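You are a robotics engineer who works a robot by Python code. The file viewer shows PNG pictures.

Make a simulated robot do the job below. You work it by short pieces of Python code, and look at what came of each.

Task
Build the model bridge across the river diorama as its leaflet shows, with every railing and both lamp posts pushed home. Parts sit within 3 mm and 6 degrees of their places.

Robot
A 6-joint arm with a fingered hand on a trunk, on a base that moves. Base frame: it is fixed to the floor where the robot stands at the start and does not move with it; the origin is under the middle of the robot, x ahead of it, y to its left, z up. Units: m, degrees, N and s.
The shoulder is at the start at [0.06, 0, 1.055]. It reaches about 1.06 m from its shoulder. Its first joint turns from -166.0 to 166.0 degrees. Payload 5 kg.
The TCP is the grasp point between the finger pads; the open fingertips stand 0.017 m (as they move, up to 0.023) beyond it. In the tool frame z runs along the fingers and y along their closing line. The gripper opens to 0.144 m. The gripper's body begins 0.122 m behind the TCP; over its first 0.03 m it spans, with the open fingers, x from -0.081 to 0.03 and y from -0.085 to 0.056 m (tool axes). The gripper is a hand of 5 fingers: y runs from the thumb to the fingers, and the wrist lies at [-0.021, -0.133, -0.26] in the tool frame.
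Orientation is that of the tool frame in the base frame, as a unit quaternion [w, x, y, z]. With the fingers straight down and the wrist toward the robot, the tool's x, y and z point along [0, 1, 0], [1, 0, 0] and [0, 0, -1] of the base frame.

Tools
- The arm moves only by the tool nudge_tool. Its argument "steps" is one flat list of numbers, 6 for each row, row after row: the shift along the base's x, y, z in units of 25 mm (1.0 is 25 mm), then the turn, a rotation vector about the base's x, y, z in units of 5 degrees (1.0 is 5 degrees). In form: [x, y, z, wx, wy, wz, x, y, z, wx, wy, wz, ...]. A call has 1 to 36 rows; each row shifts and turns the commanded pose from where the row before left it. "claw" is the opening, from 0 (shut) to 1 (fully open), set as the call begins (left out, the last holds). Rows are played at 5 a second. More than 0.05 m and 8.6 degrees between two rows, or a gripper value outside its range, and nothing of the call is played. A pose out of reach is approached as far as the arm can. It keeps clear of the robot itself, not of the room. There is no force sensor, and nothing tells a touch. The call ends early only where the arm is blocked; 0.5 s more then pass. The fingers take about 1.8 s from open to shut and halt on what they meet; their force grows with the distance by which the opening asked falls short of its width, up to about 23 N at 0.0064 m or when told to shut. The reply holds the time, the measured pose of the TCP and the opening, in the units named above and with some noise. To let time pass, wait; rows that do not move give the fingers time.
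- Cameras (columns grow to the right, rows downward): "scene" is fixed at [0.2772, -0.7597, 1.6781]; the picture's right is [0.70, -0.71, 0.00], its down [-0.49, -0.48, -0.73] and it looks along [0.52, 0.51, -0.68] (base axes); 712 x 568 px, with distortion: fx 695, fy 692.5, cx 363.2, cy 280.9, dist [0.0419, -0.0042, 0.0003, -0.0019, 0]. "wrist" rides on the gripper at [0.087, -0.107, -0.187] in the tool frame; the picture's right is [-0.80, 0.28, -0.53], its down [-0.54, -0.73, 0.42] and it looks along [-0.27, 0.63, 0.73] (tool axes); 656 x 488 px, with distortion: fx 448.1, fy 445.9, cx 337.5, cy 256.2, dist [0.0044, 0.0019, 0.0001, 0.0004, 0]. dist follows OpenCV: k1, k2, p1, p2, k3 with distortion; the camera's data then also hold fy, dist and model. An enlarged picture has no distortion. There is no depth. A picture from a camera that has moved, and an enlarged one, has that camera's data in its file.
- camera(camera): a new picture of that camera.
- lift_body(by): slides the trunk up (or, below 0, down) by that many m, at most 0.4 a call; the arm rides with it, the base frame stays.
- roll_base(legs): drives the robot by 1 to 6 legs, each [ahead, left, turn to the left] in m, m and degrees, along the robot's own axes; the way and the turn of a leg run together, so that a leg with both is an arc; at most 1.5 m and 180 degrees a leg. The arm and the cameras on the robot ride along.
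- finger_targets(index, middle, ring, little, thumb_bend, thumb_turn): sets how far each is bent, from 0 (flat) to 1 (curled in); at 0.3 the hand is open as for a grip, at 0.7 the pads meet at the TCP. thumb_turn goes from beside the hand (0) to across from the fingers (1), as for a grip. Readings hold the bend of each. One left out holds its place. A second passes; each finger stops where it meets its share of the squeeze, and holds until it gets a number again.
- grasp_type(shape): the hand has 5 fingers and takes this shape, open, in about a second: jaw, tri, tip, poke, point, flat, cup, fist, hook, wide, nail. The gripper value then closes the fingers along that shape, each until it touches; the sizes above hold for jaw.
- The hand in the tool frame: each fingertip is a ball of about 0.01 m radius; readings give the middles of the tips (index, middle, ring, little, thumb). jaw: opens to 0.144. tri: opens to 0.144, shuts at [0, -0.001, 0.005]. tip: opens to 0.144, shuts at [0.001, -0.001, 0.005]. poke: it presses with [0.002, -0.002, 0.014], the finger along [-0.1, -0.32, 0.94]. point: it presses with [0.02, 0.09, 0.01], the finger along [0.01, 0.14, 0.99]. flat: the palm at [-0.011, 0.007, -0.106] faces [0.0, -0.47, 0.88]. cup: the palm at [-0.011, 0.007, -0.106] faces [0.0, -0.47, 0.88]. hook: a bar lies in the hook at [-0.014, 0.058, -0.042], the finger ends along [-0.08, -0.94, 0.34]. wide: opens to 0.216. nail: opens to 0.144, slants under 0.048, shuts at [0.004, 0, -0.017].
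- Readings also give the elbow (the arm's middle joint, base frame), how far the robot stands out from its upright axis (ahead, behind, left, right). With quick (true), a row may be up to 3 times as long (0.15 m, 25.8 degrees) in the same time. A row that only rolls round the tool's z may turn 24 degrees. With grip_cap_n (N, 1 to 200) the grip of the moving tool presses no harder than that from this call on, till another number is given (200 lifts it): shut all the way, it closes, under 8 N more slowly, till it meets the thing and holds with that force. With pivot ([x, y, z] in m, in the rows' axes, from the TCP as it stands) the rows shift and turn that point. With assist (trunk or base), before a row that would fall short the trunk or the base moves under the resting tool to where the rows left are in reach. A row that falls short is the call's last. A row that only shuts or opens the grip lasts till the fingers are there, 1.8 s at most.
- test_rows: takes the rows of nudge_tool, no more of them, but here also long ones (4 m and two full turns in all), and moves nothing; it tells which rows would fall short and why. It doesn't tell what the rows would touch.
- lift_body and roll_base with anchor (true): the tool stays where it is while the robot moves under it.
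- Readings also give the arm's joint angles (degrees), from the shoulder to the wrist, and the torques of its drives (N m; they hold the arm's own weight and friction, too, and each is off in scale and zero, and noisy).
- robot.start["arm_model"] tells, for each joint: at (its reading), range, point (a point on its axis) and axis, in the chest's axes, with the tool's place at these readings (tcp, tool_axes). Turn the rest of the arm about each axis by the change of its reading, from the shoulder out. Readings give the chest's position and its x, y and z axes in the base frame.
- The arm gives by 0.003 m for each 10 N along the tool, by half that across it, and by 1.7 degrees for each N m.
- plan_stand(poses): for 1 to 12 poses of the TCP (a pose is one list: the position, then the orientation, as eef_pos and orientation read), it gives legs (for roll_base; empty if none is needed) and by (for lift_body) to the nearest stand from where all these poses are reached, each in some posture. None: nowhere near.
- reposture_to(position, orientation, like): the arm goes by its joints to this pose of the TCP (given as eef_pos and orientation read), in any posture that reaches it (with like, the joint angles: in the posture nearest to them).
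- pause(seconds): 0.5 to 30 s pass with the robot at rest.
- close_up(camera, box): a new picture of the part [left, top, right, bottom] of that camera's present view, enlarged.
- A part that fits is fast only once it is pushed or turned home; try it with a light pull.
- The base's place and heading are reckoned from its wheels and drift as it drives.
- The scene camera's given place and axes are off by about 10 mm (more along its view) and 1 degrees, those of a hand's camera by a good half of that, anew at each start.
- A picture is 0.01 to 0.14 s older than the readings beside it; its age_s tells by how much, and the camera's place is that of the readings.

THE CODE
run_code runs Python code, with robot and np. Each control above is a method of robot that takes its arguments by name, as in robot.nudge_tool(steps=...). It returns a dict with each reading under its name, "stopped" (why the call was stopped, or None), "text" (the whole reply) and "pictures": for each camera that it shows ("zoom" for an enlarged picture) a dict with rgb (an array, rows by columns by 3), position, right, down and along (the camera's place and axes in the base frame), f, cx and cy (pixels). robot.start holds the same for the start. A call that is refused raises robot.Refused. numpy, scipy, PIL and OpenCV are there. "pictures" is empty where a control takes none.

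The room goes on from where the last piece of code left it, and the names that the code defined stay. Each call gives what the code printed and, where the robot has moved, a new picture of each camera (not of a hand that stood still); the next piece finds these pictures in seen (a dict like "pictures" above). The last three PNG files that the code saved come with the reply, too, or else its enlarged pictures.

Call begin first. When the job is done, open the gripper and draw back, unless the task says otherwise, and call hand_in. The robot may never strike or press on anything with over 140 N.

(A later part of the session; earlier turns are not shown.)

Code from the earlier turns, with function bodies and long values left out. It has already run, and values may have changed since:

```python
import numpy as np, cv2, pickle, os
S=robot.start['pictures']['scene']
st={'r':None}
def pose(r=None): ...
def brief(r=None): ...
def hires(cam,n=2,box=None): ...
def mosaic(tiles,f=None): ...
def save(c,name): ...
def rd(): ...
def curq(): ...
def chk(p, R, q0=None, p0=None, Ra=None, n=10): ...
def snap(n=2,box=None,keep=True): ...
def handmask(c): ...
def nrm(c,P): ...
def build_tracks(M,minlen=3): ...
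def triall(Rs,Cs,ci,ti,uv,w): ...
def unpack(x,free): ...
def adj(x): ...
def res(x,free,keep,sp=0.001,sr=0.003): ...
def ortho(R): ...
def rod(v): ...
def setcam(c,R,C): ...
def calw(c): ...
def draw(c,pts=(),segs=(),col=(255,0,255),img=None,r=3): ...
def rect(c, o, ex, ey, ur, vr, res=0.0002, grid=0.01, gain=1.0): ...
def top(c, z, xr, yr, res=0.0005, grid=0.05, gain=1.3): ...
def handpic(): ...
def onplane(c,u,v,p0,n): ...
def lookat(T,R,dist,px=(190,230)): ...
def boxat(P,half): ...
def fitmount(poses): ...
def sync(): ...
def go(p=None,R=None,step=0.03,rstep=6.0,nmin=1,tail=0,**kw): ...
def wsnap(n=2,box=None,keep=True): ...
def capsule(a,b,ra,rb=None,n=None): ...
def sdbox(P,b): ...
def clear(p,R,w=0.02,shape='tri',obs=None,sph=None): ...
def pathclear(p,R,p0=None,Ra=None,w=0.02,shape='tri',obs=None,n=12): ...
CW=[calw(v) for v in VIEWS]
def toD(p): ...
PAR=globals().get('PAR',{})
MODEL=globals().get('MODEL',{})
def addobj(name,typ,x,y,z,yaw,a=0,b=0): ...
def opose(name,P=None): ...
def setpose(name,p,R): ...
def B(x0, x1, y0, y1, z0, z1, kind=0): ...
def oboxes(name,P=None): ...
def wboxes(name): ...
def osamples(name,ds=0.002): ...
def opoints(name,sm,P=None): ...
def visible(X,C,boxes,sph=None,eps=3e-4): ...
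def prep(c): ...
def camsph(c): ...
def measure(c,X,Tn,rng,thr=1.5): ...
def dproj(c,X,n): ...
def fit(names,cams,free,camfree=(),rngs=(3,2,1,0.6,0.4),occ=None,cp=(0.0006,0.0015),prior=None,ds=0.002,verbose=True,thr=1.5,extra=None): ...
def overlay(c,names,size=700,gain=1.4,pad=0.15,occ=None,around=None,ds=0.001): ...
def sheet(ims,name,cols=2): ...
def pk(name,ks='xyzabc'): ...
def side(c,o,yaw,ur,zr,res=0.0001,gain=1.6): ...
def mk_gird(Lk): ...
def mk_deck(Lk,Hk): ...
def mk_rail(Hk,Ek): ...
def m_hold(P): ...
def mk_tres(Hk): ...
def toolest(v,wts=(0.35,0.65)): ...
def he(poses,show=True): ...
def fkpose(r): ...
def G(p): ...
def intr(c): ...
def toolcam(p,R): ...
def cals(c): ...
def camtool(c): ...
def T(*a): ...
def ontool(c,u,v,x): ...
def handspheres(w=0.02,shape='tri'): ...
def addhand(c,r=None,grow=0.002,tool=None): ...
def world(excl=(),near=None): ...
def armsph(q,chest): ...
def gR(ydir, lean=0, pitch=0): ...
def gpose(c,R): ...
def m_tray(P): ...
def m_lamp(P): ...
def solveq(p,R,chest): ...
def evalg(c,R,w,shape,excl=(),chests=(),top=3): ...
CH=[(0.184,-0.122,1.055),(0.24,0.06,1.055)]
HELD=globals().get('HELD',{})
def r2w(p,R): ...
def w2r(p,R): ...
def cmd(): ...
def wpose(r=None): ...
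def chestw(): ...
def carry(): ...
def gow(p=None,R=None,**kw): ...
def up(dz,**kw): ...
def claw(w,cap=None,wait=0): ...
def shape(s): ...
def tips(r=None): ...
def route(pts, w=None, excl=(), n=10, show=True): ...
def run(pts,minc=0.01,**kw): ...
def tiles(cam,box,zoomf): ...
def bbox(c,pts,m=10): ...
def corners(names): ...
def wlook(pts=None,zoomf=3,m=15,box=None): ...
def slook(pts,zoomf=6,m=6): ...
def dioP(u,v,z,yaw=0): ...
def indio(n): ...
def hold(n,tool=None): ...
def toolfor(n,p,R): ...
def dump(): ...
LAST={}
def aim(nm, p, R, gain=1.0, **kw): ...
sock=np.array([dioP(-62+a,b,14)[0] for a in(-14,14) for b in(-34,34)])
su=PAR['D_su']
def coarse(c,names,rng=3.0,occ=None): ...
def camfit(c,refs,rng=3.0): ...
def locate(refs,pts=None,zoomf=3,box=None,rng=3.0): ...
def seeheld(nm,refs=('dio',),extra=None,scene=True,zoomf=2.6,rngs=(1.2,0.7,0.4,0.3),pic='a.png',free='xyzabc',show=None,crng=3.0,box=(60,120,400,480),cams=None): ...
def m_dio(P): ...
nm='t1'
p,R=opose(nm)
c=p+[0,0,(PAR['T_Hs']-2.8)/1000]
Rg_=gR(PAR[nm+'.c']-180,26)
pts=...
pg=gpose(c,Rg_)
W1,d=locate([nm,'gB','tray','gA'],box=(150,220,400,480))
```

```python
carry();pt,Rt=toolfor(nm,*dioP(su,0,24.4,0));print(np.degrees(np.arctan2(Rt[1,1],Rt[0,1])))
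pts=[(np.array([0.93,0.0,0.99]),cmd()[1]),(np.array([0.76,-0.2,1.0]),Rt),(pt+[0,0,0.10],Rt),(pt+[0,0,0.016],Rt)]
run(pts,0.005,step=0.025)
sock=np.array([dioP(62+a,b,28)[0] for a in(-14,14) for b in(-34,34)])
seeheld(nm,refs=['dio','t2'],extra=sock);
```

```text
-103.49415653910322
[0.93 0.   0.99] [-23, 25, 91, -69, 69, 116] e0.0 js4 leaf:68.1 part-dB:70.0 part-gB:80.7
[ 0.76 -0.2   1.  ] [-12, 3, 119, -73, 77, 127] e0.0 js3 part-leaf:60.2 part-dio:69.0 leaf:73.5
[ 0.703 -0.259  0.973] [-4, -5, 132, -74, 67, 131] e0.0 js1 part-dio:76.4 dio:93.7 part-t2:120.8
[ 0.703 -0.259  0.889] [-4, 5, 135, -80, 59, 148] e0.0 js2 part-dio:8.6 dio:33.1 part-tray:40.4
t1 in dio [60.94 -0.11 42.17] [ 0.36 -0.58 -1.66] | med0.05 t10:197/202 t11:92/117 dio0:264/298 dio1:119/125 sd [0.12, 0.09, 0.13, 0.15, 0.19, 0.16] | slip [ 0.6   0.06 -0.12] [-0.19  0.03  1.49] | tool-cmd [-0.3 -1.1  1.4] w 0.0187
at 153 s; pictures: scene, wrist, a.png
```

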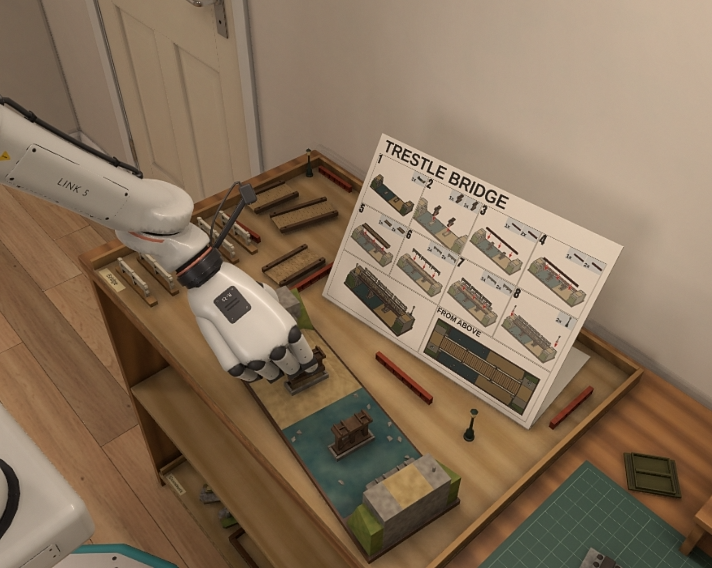

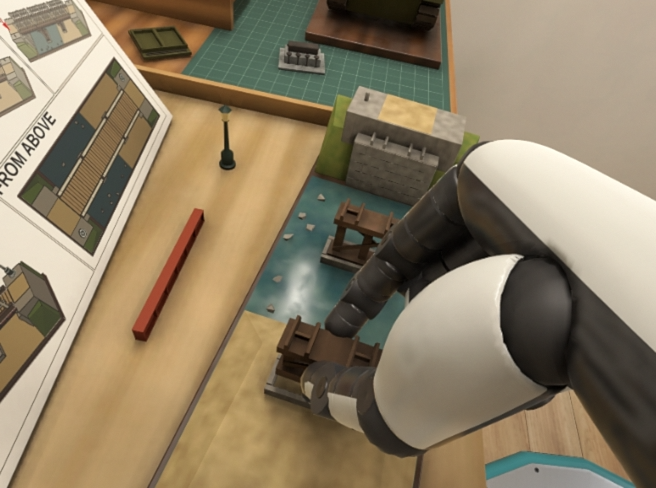

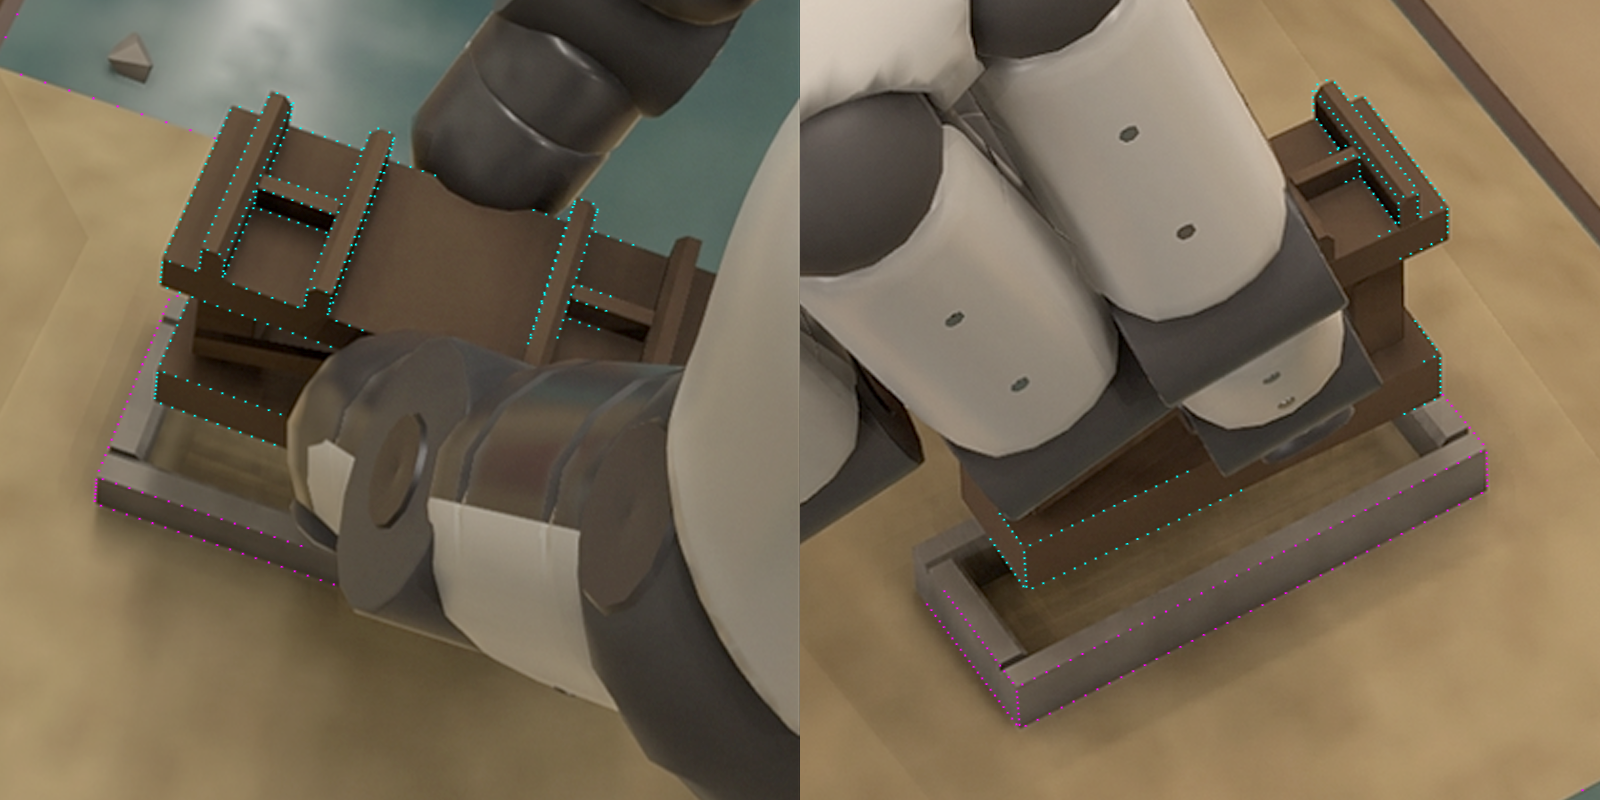

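```python
lib17=r'''
def lower(nm,u,v,yaw,zs,tol=0.9,pic='a.png',**kw):
    ok=True
    for i,z in enumerate(zs):
        aim(nm,*dioP(u,v,z,yaw),step=0.003);seeheld(nm,pic=None,**kw)
        pp,an=indio(nm);e=np.abs(pp-[u,v,z]).max();ea=max(abs(an[0]),abs(an[1]),abs((an[2]-yaw+180)%360-180))
        if e>(tol if i else 2.0) or ea>2.0: print('off by',e,ea);ok=False;break
    show(nm,pic,**kw);return ok
def show(nm,pic='a.png',refs=('dio',),extra=None,**kw):
    pts=corners([nm]);pts=pts if extra is None else np.vstack([pts,extra])
    if pic: sheet([overlay(c,[nm]+list(refs),800,pad=0.12,around=pts) for c in LAST['cams']],pic)
'''
open('lib17.py','w').write(lib17); exec(lib17)
ok=lower(nm,su,0,0,[34.5,32.8,28,24.4],refs=['dio','t2'],extra=sock)
if ok:
    claw(0.032,wait=2);HELD.clear();up(0.03,step=0.008)
    seeheld(nm,refs=['dio','t2'],extra=sock)
```

```text
t1 in dio [62.    0.49 34.86] [ 0.12 -0.69 -0.21] | med0.05 t10:184/202 t11:100/110 dio0:240/261 dio1:110/124 sd [0.15, 0.14, 0.13, 0.19, 0.28, 0.17] | slip [-0.08 -0.2   0.11] [ 0.42 -0.08  0.26] | tool-cmd [-0.8 -1.4  1.9] w 0.0187
t1 in dio [62.26  0.56 32.39] [0.11 0.65 1.54] | med0.05 t10:183/200 t11:99/109 dio0:230/261 dio1:116/124 sd [0.13, 0.14, 0.13, 0.17, 0.27, 0.17] | slip [-0.4   0.28  0.02] [-0.04 -0.09 -1.41] | tool-cmd [-1.  -0.9  1.7] w 0.0188
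t1 in dio [61.72 -0.18 27.82] [-0.32  0.1   0.07] | med0.05 t10:184/191 t11:86/99 dio0:242/268 dio1:108/120 sd [0.14, 0.17, 0.12, 0.18, 0.28, 0.17] | slip [ 0.11 -0.05  0.16] [ 0.29  0.27 -0.18] | tool-cmd [-1.  -1.   1.6] w 0.0188
t1 in dio [62.3   0.25 24.49] [-0.18  0.23 -0.15] | med0.05 t10:179/190 t11:85/98 dio0:229/257 dio1:111/121 sd [0.15, 0.14, 0.12, 0.2, 0.25, 0.16] | slip [ 0.2   0.19 -0.03] [-0.44  0.26  0.04] | tool-cmd [-1.3 -0.7  1.6] w 0.0188
t1 in dio [62.31  0.15 24.23] [-0.22 -0.14 -0.08] | med0.05 t10:162/175 t11:101/155 dio0:314/344 dio1:144/148 sd [0.15, 0.13, 0.11, 0.19, 0.22, 0.15] | slip | tool-cmd [-1.3 -0.9  1.8] w 0.0325
at 162 s; pictures: scene, wrist, a.png
```

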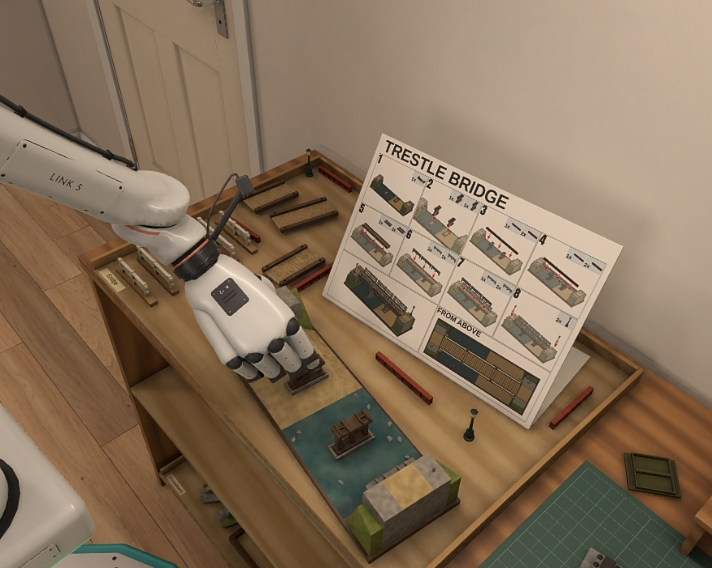

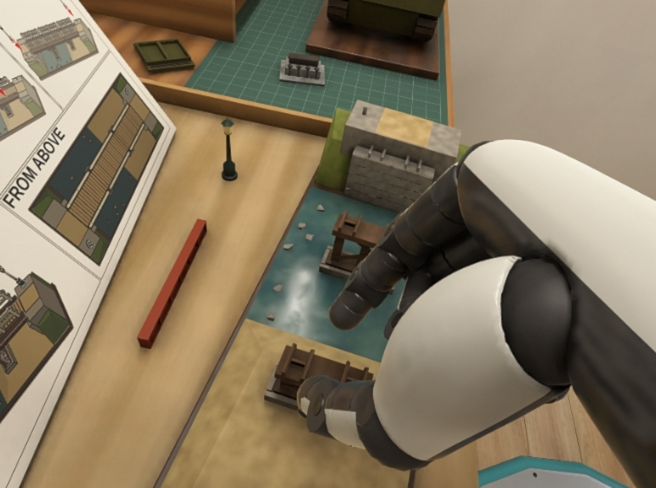

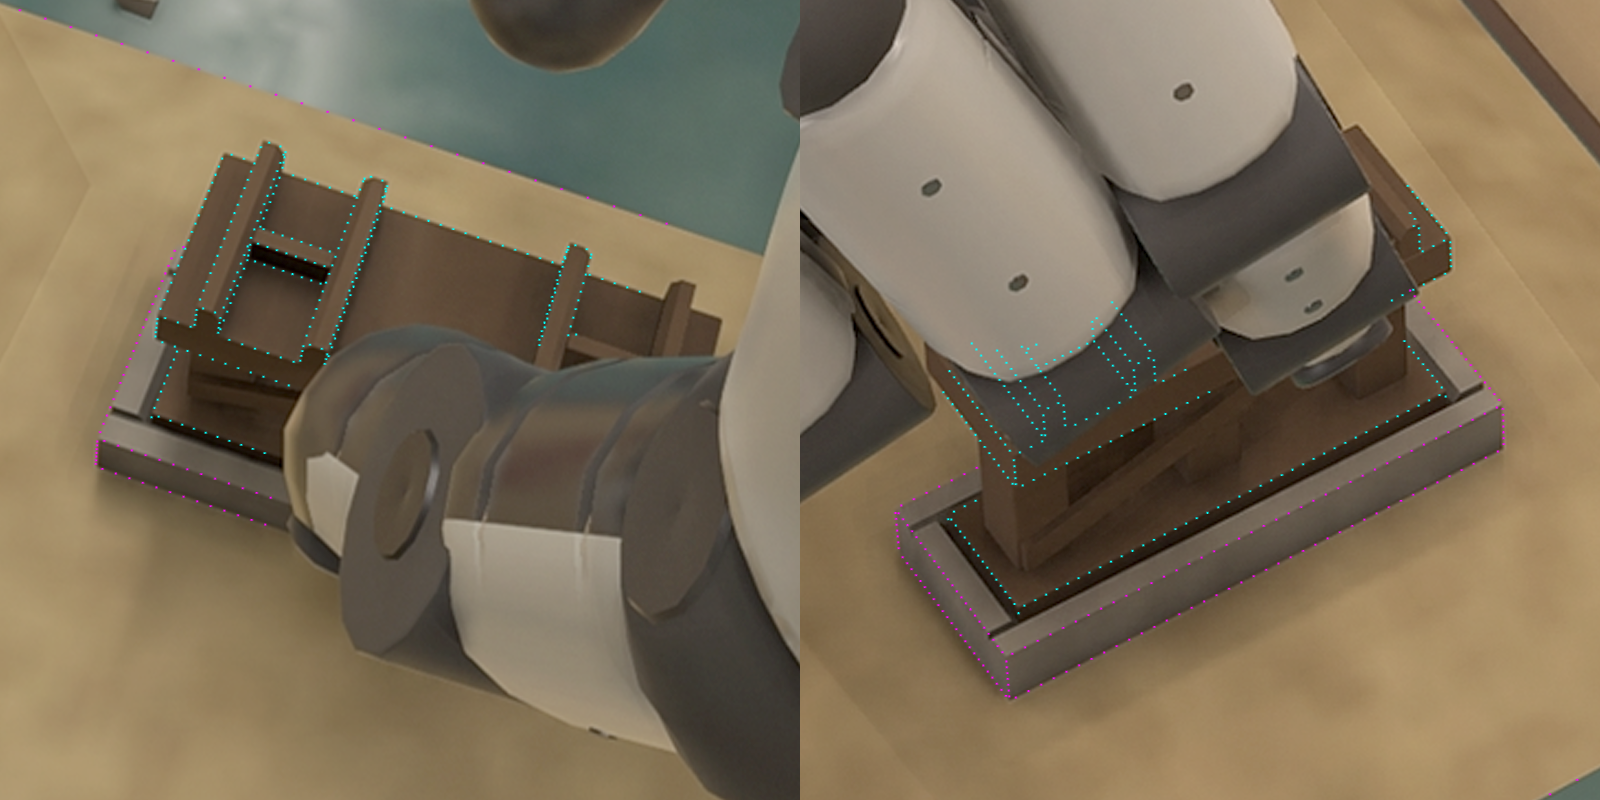

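```python
dump();up(0.09)
TIP=np.array([0.0,-0.001,0.005])
def gc(nm,z=11.8,along=0):
    p,R=opose(nm);return p+R@np.array([along,0,z])/1000
for nm,ydl,w,sh,leans in [('gE',[-5.1],0.02,'tri',[0]),('gB',[-4.2],0.02,'tri',[0,-8]),('gB',[-4.2],0.02,'tip',[-15,-25]),('gF',[-4.3],0.112,'tip',[0,15,30,40]),('gF',[-94.3],0.012,'tip',[0,20]),
    ('gC',[90.1,-89.9],0.11,'tip',[-20,0,20]),('gD',[-2],0.132,'tip',[-25,-35,-45]),('gA',[85.5,-94.5],0.11,'tip',[-30,0,30,40])]:
    for yd in ydl:
        for lean in leans: print(nm,sh,yd,lean,evalg(gc(nm),gR(yd,lean),w,sh,[nm],CH,4))
```

```text
gE tri -5.1 0 tray:1.3 leaf:10.0 dio:29.9 l2:60.3 | [28, 27, 109, 51, 19, -78] e0 arm174 | [47, 36, 94, 42, 36, -92] e0 arm174
gB tri -4.2 0 tray:-5.7 leaf:6.7 wall:29.2 dB:52.9 | [-5, 59, 53, -20, 37, 6] e0 arm1 | [11, 50, 70, 3, 28, -21] e0 arm1
gB tri -4.2 -8 tray:-6.2 wall:29.3 leaf:38.2 dB:50.0 | [-8, 60, 50, -34, 42, 13] e0 arm31 | [7, 49, 71, -18, 27, -4] e0 arm31
gB tip -4.2 -15 tray:-3.8 wall:29.4 dB:46.7 leaf:62.0 | [-10, 63, 47, -45, 47, 16] e0 arm56 | [5, 49, 71, -36, 28, 10] e0 arm56
gB tip -4.2 -25 tray:-4.4 wall:29.5 dB:40.9 leaf:62.1 | [-13, 67, 40, -57, 56, 16] e0 arm92 | [1, 50, 71, -58, 34, 24] e0 arm92
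gF tip -4.3 0 leaf:-1.6 tray:1.3 l2:86.7 wall:99.5 | [38, 66, 40, 14, 53, -63] e0 arm71 | [50, 82, 12, 12, 66, -73] e47 arm90
gF tip -4.3 15 tray:1.3 leaf:10.2 l2:91.2 wall:99.4 | [42, 83, 12, 14, 76, -64] e11 arm96 | [53, 83, 12, 19, 73, -73] e82 arm109
gF tip -4.3 30 tray:1.4 leaf:10.4 l2:91.4 wall:99.3 | [46, 85, 12, 23, 82, -65] e40 arm118 | [56, 85, 12, 26, 79, -72] e116 arm124
gF tip -4.3 40 tray:-1.5 leaf:10.6 l2:91.4 wall:99.2 | [48, 87, 12, 29, 86, -64] e58 arm128 | [58, 86, 12, 30, 83, -69] e137 arm131
gF tip -94.3 0 leaf:-33.2 tray:-11.7 wall:66.5 l2:97.7 | [24, 81, 12, -62, 89, 49] e4 arm-2 | [38, 82, 12, -54, 74, 45] e38 arm22
gF tip -94.3 20 leaf:-25.8 tray:-11.8 l2:65.8 dio:135.7 | [27, 55, 64, -58, 45, 95] e0 arm45 | [41, 68, 40, -42, 45, 66] e0 arm45
gC tip 90.1 -20 tray:-0.0 r6:4.8 h6:6.4 r5:29.3 | [-10, 37, 94, 47, 46, -143] e0 arm140 | [9, 29, 106, 43, 57, -163] e0 arm140
gC tip 90.1 0 tray:-0.1 h6:6.3 r6:13.2 dB:32.6 | [-9, 50, 70, 22, 73, -123] e0 arm82 | [7, 40, 86, 19, 78, -141] e0 arm82
gC tip 90.1 20 tray:-0.4 h6:6.2 r6:15.5 dA:19.5 | [-8, 74, 29, 3, 111, -116] e0 arm42 | [6, 57, 60, 1, 106, -133] e0 arm42
gC tip -89.9 -20 tray:0.9 h6:4.8 r6:16.7 dB:25.9 | [-27, 82, 12, -93, 154, 39] e25 arm222 | [-16, 52, 67, -66, 111, 71] e0 arm192
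gC tip -89.9 0 tray:1.3 h6:4.6 r6:10.6 r5:23.2 | [-31, 60, 52, -66, 109, 92] e0 arm284 | [-18, 38, 91, -61, 82, 104] e0 arm284
gC tip -89.9 20 r5:1.1 tray:1.3 r6:2.1 h6:4.4 | [-35, 47, 78, -68, 84, 128] e0 arm310 | [-21, 29, 109, -72, 63, 139] e0 arm310
gD tip -2 -25 leaf:-2.9 tray:1.3 dC:17.1 dio:27.0 | [-15, 30, 107, -83, 36, 61] e0 arm146 | [6, 22, 120, -104, 20, 75] e0 arm146
gD tip -2 -35 tray:1.4 leaf:9.6 dC:15.9 dio:27.1 | [-19, 34, 104, -90, 48, 58] e0 arm160 | [1, 24, 121, -111, 33, 74] e0 arm160
gD tip -2 -45 tray:1.4 dC:14.5 r4:17.5 leaf:23.9 | [-23, 38, 101, -96, 59, 54] e0 arm174 | [-4, 28, 120, -116, 46, 70] e0 arm174
gA tip 85.5 -30 tray:-10.8 l1:-6.5 wall:32.1 gB:33.6 | [-8, 83, 12, 21, 64, -119] e1 arm41 | [6, 59, 57, 38, 59, -148] e0 arm41
gA tip 85.5 0 wall:-12.9 tray:-10.5 l1:3.3 gB:37.0 | [-6, 82, 12, 15, 81, -109] e96 arm20 | [6, 81, 12, 8, 97, -124] e56 arm47
gA tip 85.5 30 wall:-140.1 tray:-10.8 l1:11.5 gB:38.1 | [-4, 83, 12, 15, 95, -100] e190 arm-14 | [7, 83, 12, 3, 112, -116] e154 arm35
gA tip 85.5 40 wall:-151.6 tray:-10.8 l1:11.4 gB:38.2 | [-3, 84, 12, 16, 100, -96] e219 arm-27 | [8, 83, 12, 2, 117, -113] e185 arm28
gA tip -94.5 -30 wall:-128.0 tray:-9.0 l1:11.8 gB:36.5 | [-20, 81, 12, -67, 119, 60] e222 arm174 | [-11, 81, 12, -77, 126, 45] e148 arm91
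gA tip -94.5 0 wall:-47.6 tray:-8.4 l1:6.6 gB:35.9 | [-22, 82, 12, -67, 104, 83] e128 arm176 | [-12, 81, 12, -72, 111, 71] e51 arm96
gA tip -94.5 30 l1:-9.2 tray:-9.0 dB:5.8 dA:15.4 | [-26, 85, 12, -74, 92, 110] e47 arm184 | [-15, 62, 55, -73, 74, 125] e0 arm137
gA tip -94.5 40 tray:-9.5 l1:-6.9 dB:-6.6 dA:1.3 | [-27, 87, 12, -79, 89, 120] e26 arm189 | [-16, 58, 66, -82, 65, 146] e0 arm165
at 164 s; pictures: scene, wrist
```

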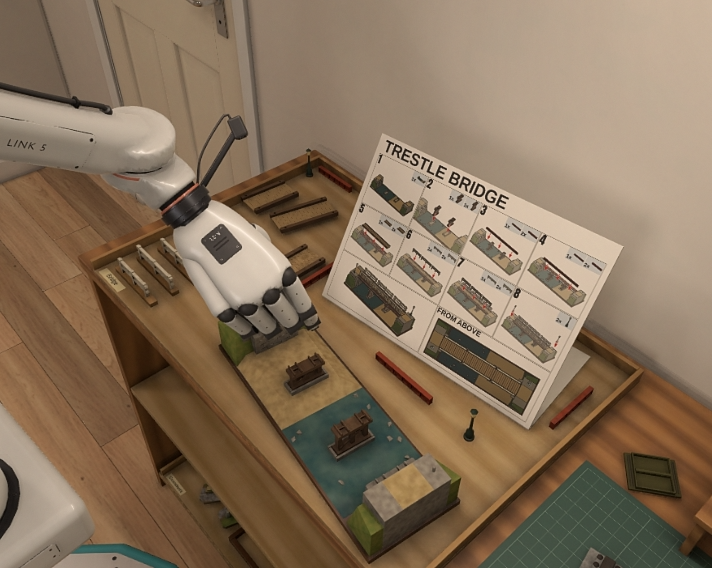

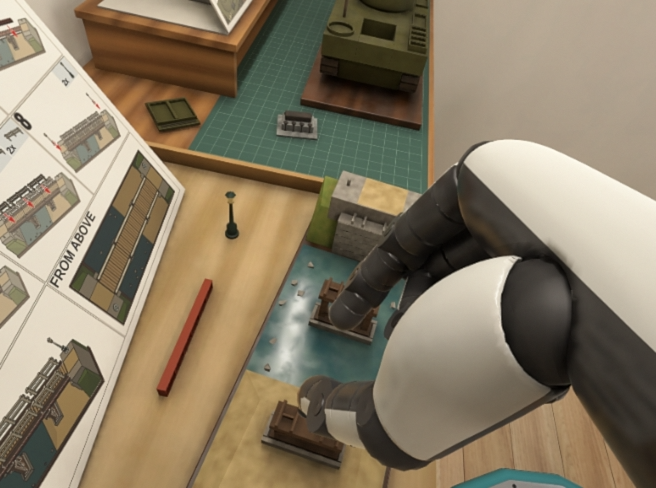

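```python
lib18=r'''
BOX=(60,120,400,480)
def hover(nm,c,R,w,via=(),h=0.022,refs=None,minc=0.003,box=BOX,pic='a.png'):
    pg=gpose(c,R);claw(w,wait=1)
    run(list(via)+[(pg+[0,0,h],R)],minc)
    refs=refs or [nm,'dio','tray']
    W,d=locate(refs,box=box,zoomf=2.6);dR=camtool(W)[1]@cmd()[1].T
    print('tips',tips(),'w',st['r']['grip_width'])
    if pic: save(overlay(W,refs[:2],800,pad=0.3,around=corners([nm])),pic)
    return pg,d,dR
def grab(nm,pg,R,d,dR,cap=8,refs=None,box=BOX,lift=0.03,tolp=0.0007):
    refs=refs or [nm,'dio','tray']
    gow(pg-d+[0,0,0.003],dR.T@R,step=0.008)
    W,d=locate(refs,box=box,zoomf=2.6);dR=camtool(W)[1]@cmd()[1].T
    gow(pg-d,dR.T@R,step=0.003)
    claw(0,cap=cap,wait=3);rd();print('closed',st['r']['grip_width'],tips())
    hold(nm,(pg,R))
    if lift: up(0.004,step=0.002);up(lift-0.004,step=0.008)
'''
open('lib18.py','w').write(lib18); exec(lib18)
nm='gE';TIP=np.array([0.0,-0.0006,0.0049]);Rg_=gR(PAR[nm+'.c']-90,0,-3.9);c=gc(nm,11.6)
print(evalg(c,Rg_,0.018,'tri',[nm],CH[:1],4))
run([(np.array([0.74,-0.30,1.02]),gR(-50,0))])
shape('tri')
pg,d,dR=hover(nm,c,Rg_,0.019,via=[(gpose(c,Rg_)+[-0.02,0,0.12],Rg_)])
```

```text
tray:0.7 leaf:13.5 dio:28.3 t2:55.5 | [29, 26, 112, 73, 18, -100] e0 arm183
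[ 0.74 -0.3   1.02] [13, -4, 118, -46, 47, 46] e0.0 js10 t1:103.3 dio:116.4 t2:132.3
[ 0.806 -0.353  0.946] [30, 12, 112, 36, 28, -67] e0.0 js16 leaf:90.8 t2:96.5 t1:101.2
[ 0.826 -0.353  0.848] [29, 23, 112, 64, 19, -91] e0.0 js3 gE:14.3 tray:22.7 leaf:24.5
loc n132 med0.03 inl0.93 seen-cmd [-1.83 -1.8   2.02] [-0.1   0.3  -0.11] read-cmd [-2.01 -1.01  1.98]
tips [[12.0, 19.4, 4.9], [-11.9, 19.5, 5.6], [0.3, -21.3, 3.9]] w 0.019
at 174 s; pictures: scene, wrist, a.png
```

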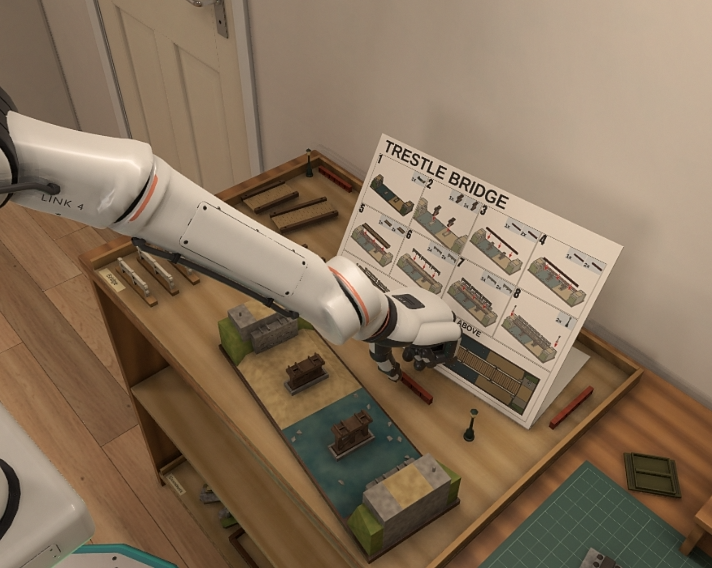

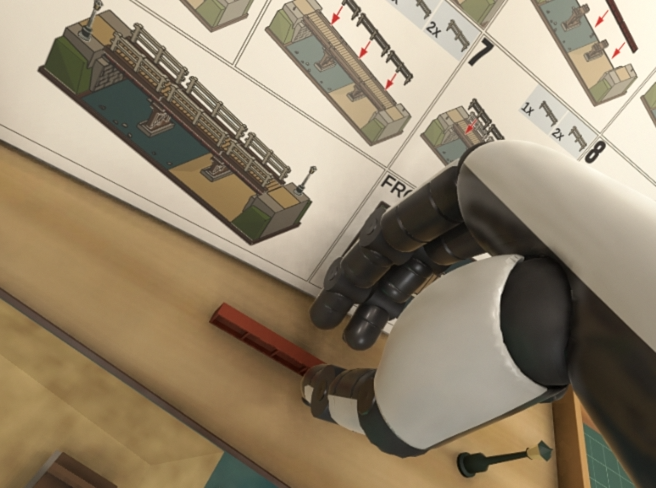

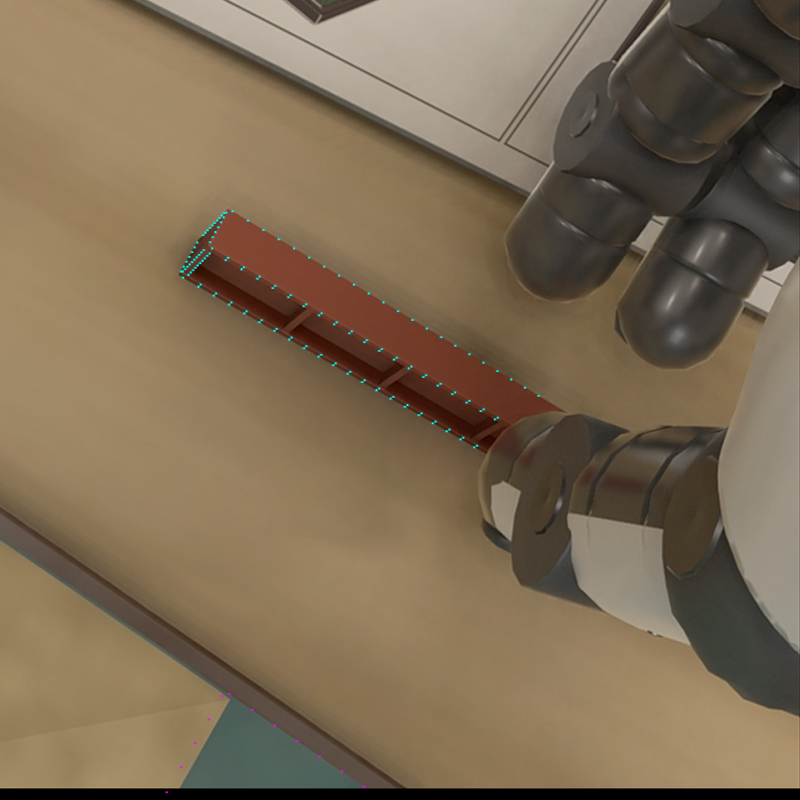

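```python
def mk_gird(Lk):
    def m(P):
        L=P[Lk]/2;W=P['G_W']/2;H=P['G_H'];t=P['G_t'];e=P['G_e']
        return [B(-L,L,-W,W,0,t),B(-L,L,-W,W,H-t,H),B(-L,L,-1,1,t,H-t,1),B(-L,-L+e,-W,W,t,H-t),B(L-e,L,-W,W,t,H-t)]+[B(k*L*P['G_k']-P['G_s'],k*L*P['G_k']+P['G_s'],-P['G_w'],P['G_w'],t,H-t) for k in(-2,-1,0,1,2)]
    return m
MODEL.update(gs=mk_gird('G_Ls'),gl=mk_gird('G_Ll'));PAR.update(G_k=1/3,G_s=0.6,G_w=3.8)
fit(['gE','gB','gA'],[CW[k] for k in(11,14,16,18,19,21)],['G_k','G_s','G_w'],rngs=(0.8,0.5,0.3),prior={'G_k':0.01},occ=['dio'],ds=0.001)
grab(nm,pg,Rg_,d,dR,cap=10)
seeheld(nm,refs=['dio'],zoomf=2.6);
```

```text
n 2381 median mm 0.039 inl 0.82 G_k=0.33(0.00) G_s=0.62(0.02) G_w=3.71(0.03)
loc n151 med0.04 inl0.93 seen-cmd [-1.31 -1.81  1.71] [-0.16  0.1  -0.26] read-cmd [-1.16 -0.61  1.74]
closed 0.0051 [[11.7, 9.5, 4.6], [-11.8, 10.3, 5.2], [-0.9, -13.9, 4.5]]
gE in dio [  -3.03 -135.17   29.62] [-0.84 -0.14  7.32] | med0.03 gE0:108/128 gE1:90/127 dio0:4/9 dio1:21/23 sd [0.25, 0.27, 0.41, 0.39, 0.54, 0.34] | slip [-0.12 -1.17  0.46] [-0.64  0.17 -0.1 ] | tool-cmd [-1.9 -0.6  1.9] w 0.0048
at 181 s; pictures: scene, wrist, a.png
```

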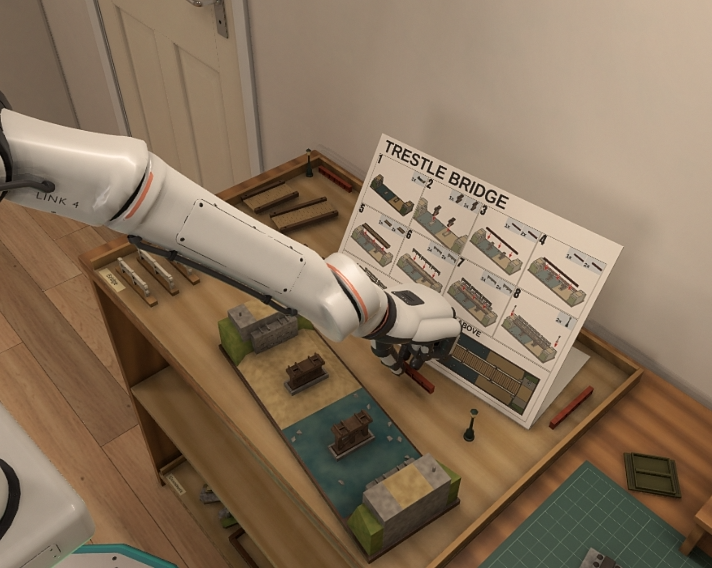

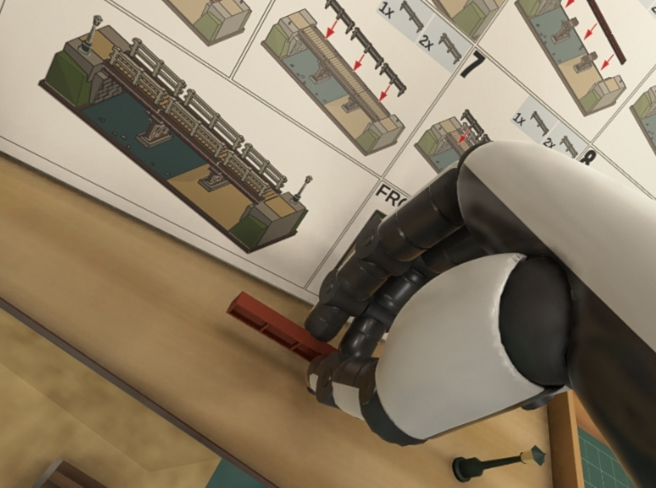

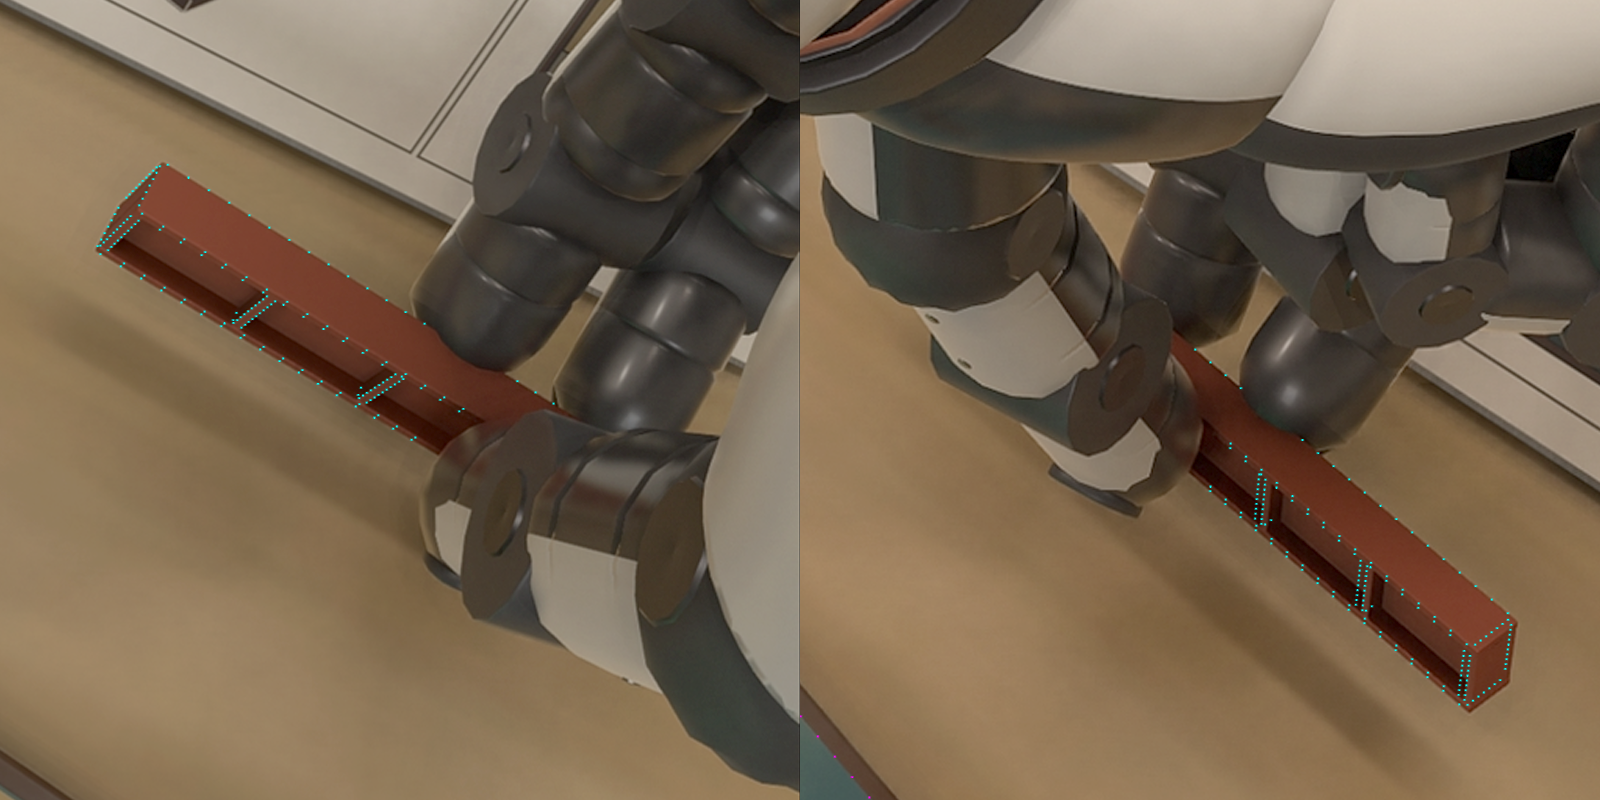

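```python
carry();pt,Rt=toolfor(nm,*dioP(0.2,16.9,61.7,0.19))
pts=[(cmd()[0]+[-0.02,0,0.10],cmd()[1]),(pt+[0,0,0.07],Rt),(pt+[0,0,0.014],Rt)]
run(pts,0.005,step=0.02)
REF=['dio','t1','t2'];ex_=np.array([dioP(a,b,60)[0] for a in(-72,72) for b in(-28,28)])
seeheld(nm,refs=REF,extra=ex_);brief()
```

```text
[ 0.807 -0.352  0.955] [30, 11, 111, 35, 29, -66] e0.0 js4 part-tray:37.4 leaf:38.5 tray:39.4
[ 0.678 -0.317  0.959] [33, -10, 134, 32, 25, -58] e0.0 js3 part-t2:63.6 part-t1:63.9 t2:75.8
[ 0.678 -0.317  0.903] [33, -4, 138, 55, 17, -79] e0.0 js3 part-t2:9.0 part-t1:9.2 t2:35.4
gE in dio [-1.41 19.04 78.13] [0.29 0.1  0.35] | med0.05 gE0:107/126 gE1:116/130 dio0:324/373 dio1:87/93 sd [0.1, 0.18, 0.21, 0.36, 0.36, 0.2] | slip [-0.05  0.38  0.59] [-0.06  0.32 -0.27] | tool-cmd [-2.7 -0.9  3. ] w 0.0048
t 186.4 pos [0.6753, -0.317, 0.9054] q [0.023, 0.779, 0.627, 0.012] w 0.0048 J [32.5, -4.6, 0.0, 137.7, 51.4, 17.4, -75.4] stop None
at 186 s; pictures: scene, wrist, a.png
```

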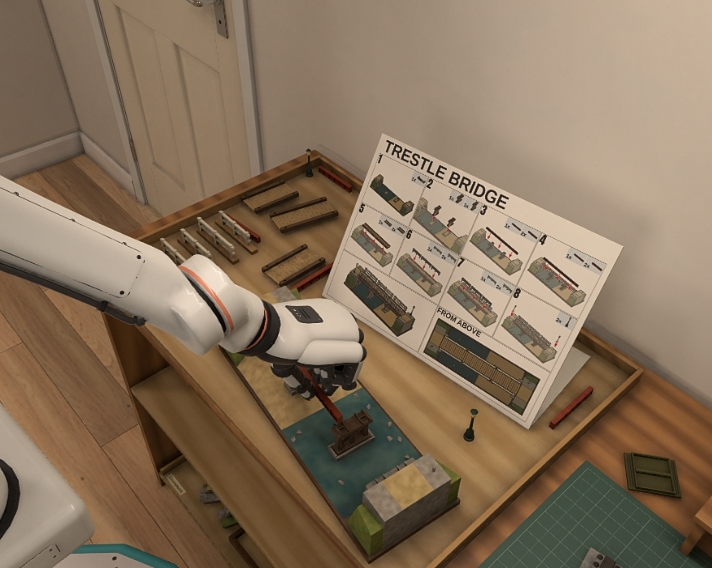

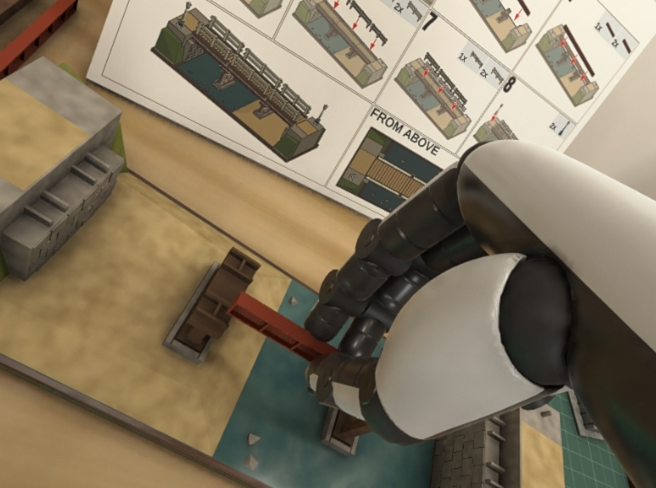

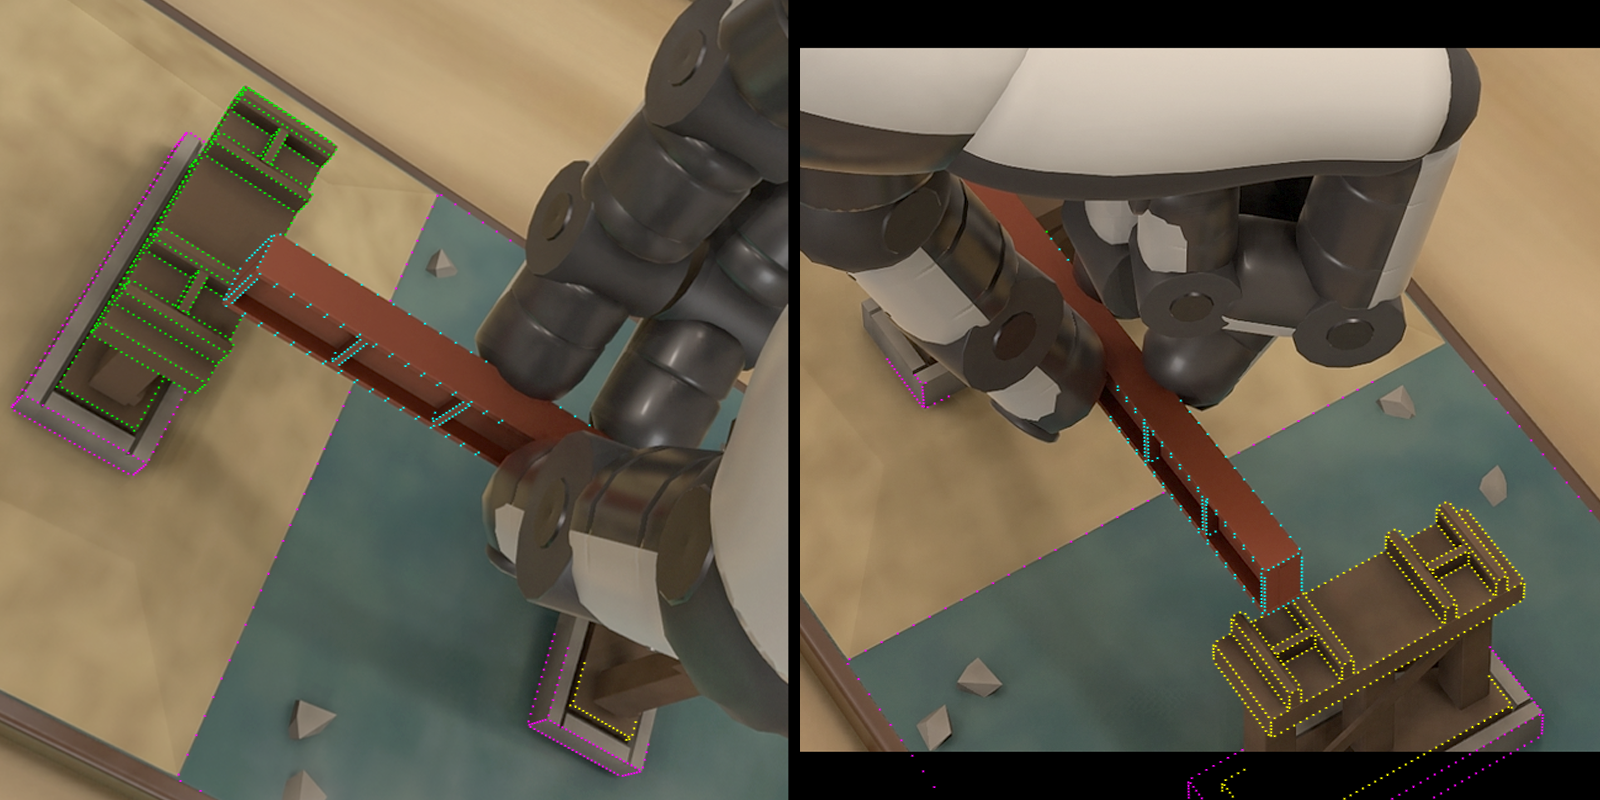

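```python
def slook(pts,zoomf=6,m=6):
    z=cals(tiles('scene',bbox(cals(S),pts,m),zoomf));r=st['r'];addhand(z,r,grow=-0.003,tool=wpose());return z
ok=lower(nm,0.2,16.9,0.19,[70,67.6,64.5,61.8],refs=REF,extra=ex_)
```

```text
gE in dio [ 0.75 16.32 69.9 ] [-0.39 -0.04  0.45] | med0.05 gE0:109/129 gE1:137/196 dio0:313/366 dio1:103/110 sd [0.1, 0.17, 0.21, 0.37, 0.35, 0.2] | slip [ 0.03  0.02 -0.01] [-0.06  0.03 -0.04] | tool-cmd [-2.1 -0.5  2.9] w 0.0048
gE in dio [ 0.17 16.81 67.44] [ 0.12 -0.31 -0.06] | med0.05 gE0:109/128 gE1:138/178 dio0:311/354 dio1:88/98 sd [0.1, 0.17, 0.21, 0.36, 0.35, 0.19] | slip [ 0.   -0.02 -0.01] [ 0.08  0.01 -0.  ] | tool-cmd [-2.  -0.6  2.7] w 0.0048
gE in dio [ 0.19 16.98 63.89] [-0.    0.53  0.06] | med0.05 gE0:107/122 gE1:133/186 dio0:296/350 dio1:82/93 sd [0.1, 0.19, 0.21, 0.38, 0.38, 0.21] | slip [-0.08  0.13  0.18] [-0.05 -0.1  -0.12] | tool-cmd [-2.2 -0.4  2.3] w 0.0048
gE in dio [-0.14 16.66 61.98] [-0.06  0.05 -0.07] | med0.08 gE0:106/118 gE1:124/177 dio0:293/344 dio1:72/81 sd [0.11, 0.18, 0.22, 0.39, 0.37, 0.2] | slip [-0.4   0.06 -0.08] [-0.19 -0.39  0.67] | tool-cmd [-2.  -0.4  2.4] w 0.004
at 191 s; pictures: scene, wrist, a.png
```

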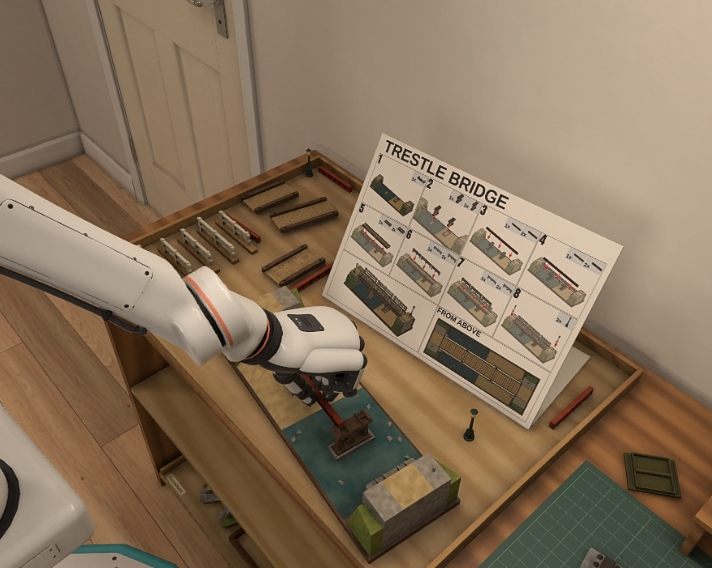

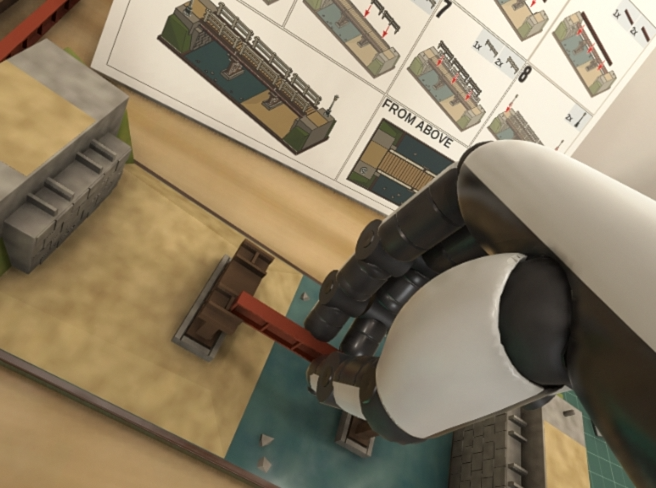

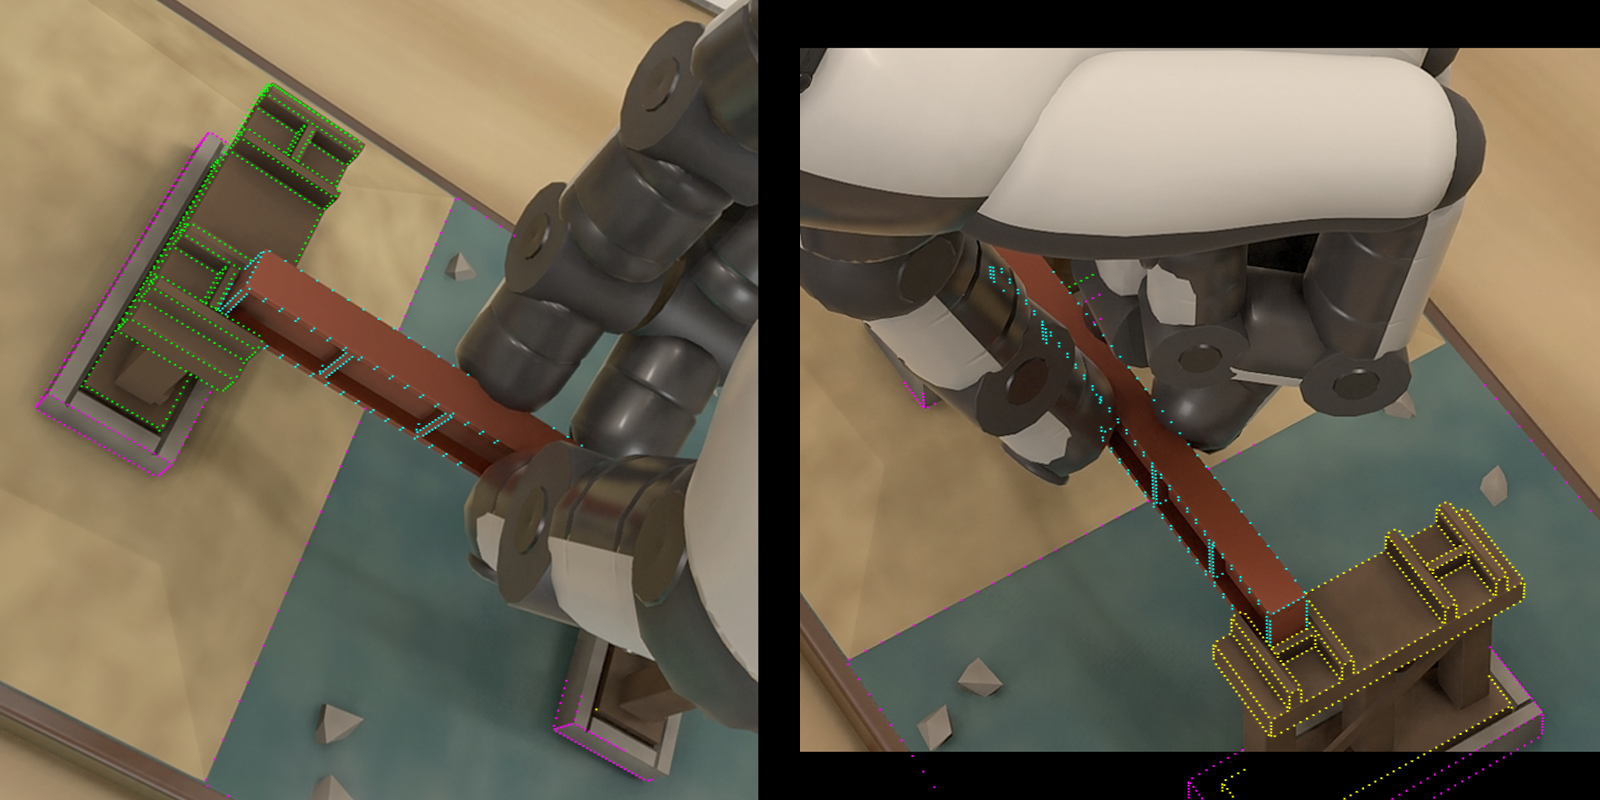

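```python
lib19=r'''
def release(w,h=0.03):
    claw(w,wait=3);HELD.clear();print('open',st['r']['grip_width'],tips());up(0.012,step=0.004);up(h-0.012,step=0.01)
def audit(names,refs=('dio',),pic='a.png',free='xyzabc',box=BOX,spts=None):
    pts=corners(names) if spts is None else spts;w=wlook(pts,2.6,box=box);s=slook(pts);camfit(w,list(refs)+list(names))
    i_=fit(list(names)+list(refs),[w,s],[k for n in names for k in pk(n,free)],[0,1],rngs=(1.0,0.6,0.4,0.3),verbose=False,prior={k:(0.6 if k[-1] in 'xyz' else 1.0) for n in names for k in pk(n)})
    for n in names: print(' ',n,*indio(n),' '.join('%d:%d/%d'%(k[0],*v) for k,v in i_['cams'].items() if k[1]==n))
    LAST.update(cams=[w,s],tool=camtool(w))
    if pic: sheet([overlay(c,list(names),800,pad=0.1) for c in (w,s)],pic)
'''
open('lib19.py','w').write(lib19); exec(lib19)
release(0.018,0.04);audit(['gE','t1','t2']);dump()
```

```text
open 0.0176 [[12.1, 18.3, 5.1], [-13.3, 19.5, 6.0], [0.0, -20.1, 3.3]]
  gE [-0.   16.56 62.09] [-0.29 -0.17  0.12] 0:118/152 1:150/195
  t1 [62.27 -0.03 24.31] [ 0.01 -0.07 -0.03] 0:211/294 1:88/108
  t2 [-62.    -0.13  10.96] [  0.05   0.17 179.6 ] 0:16/21 1:282/322
at 196 s; pictures: scene, wrist, a.png
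```

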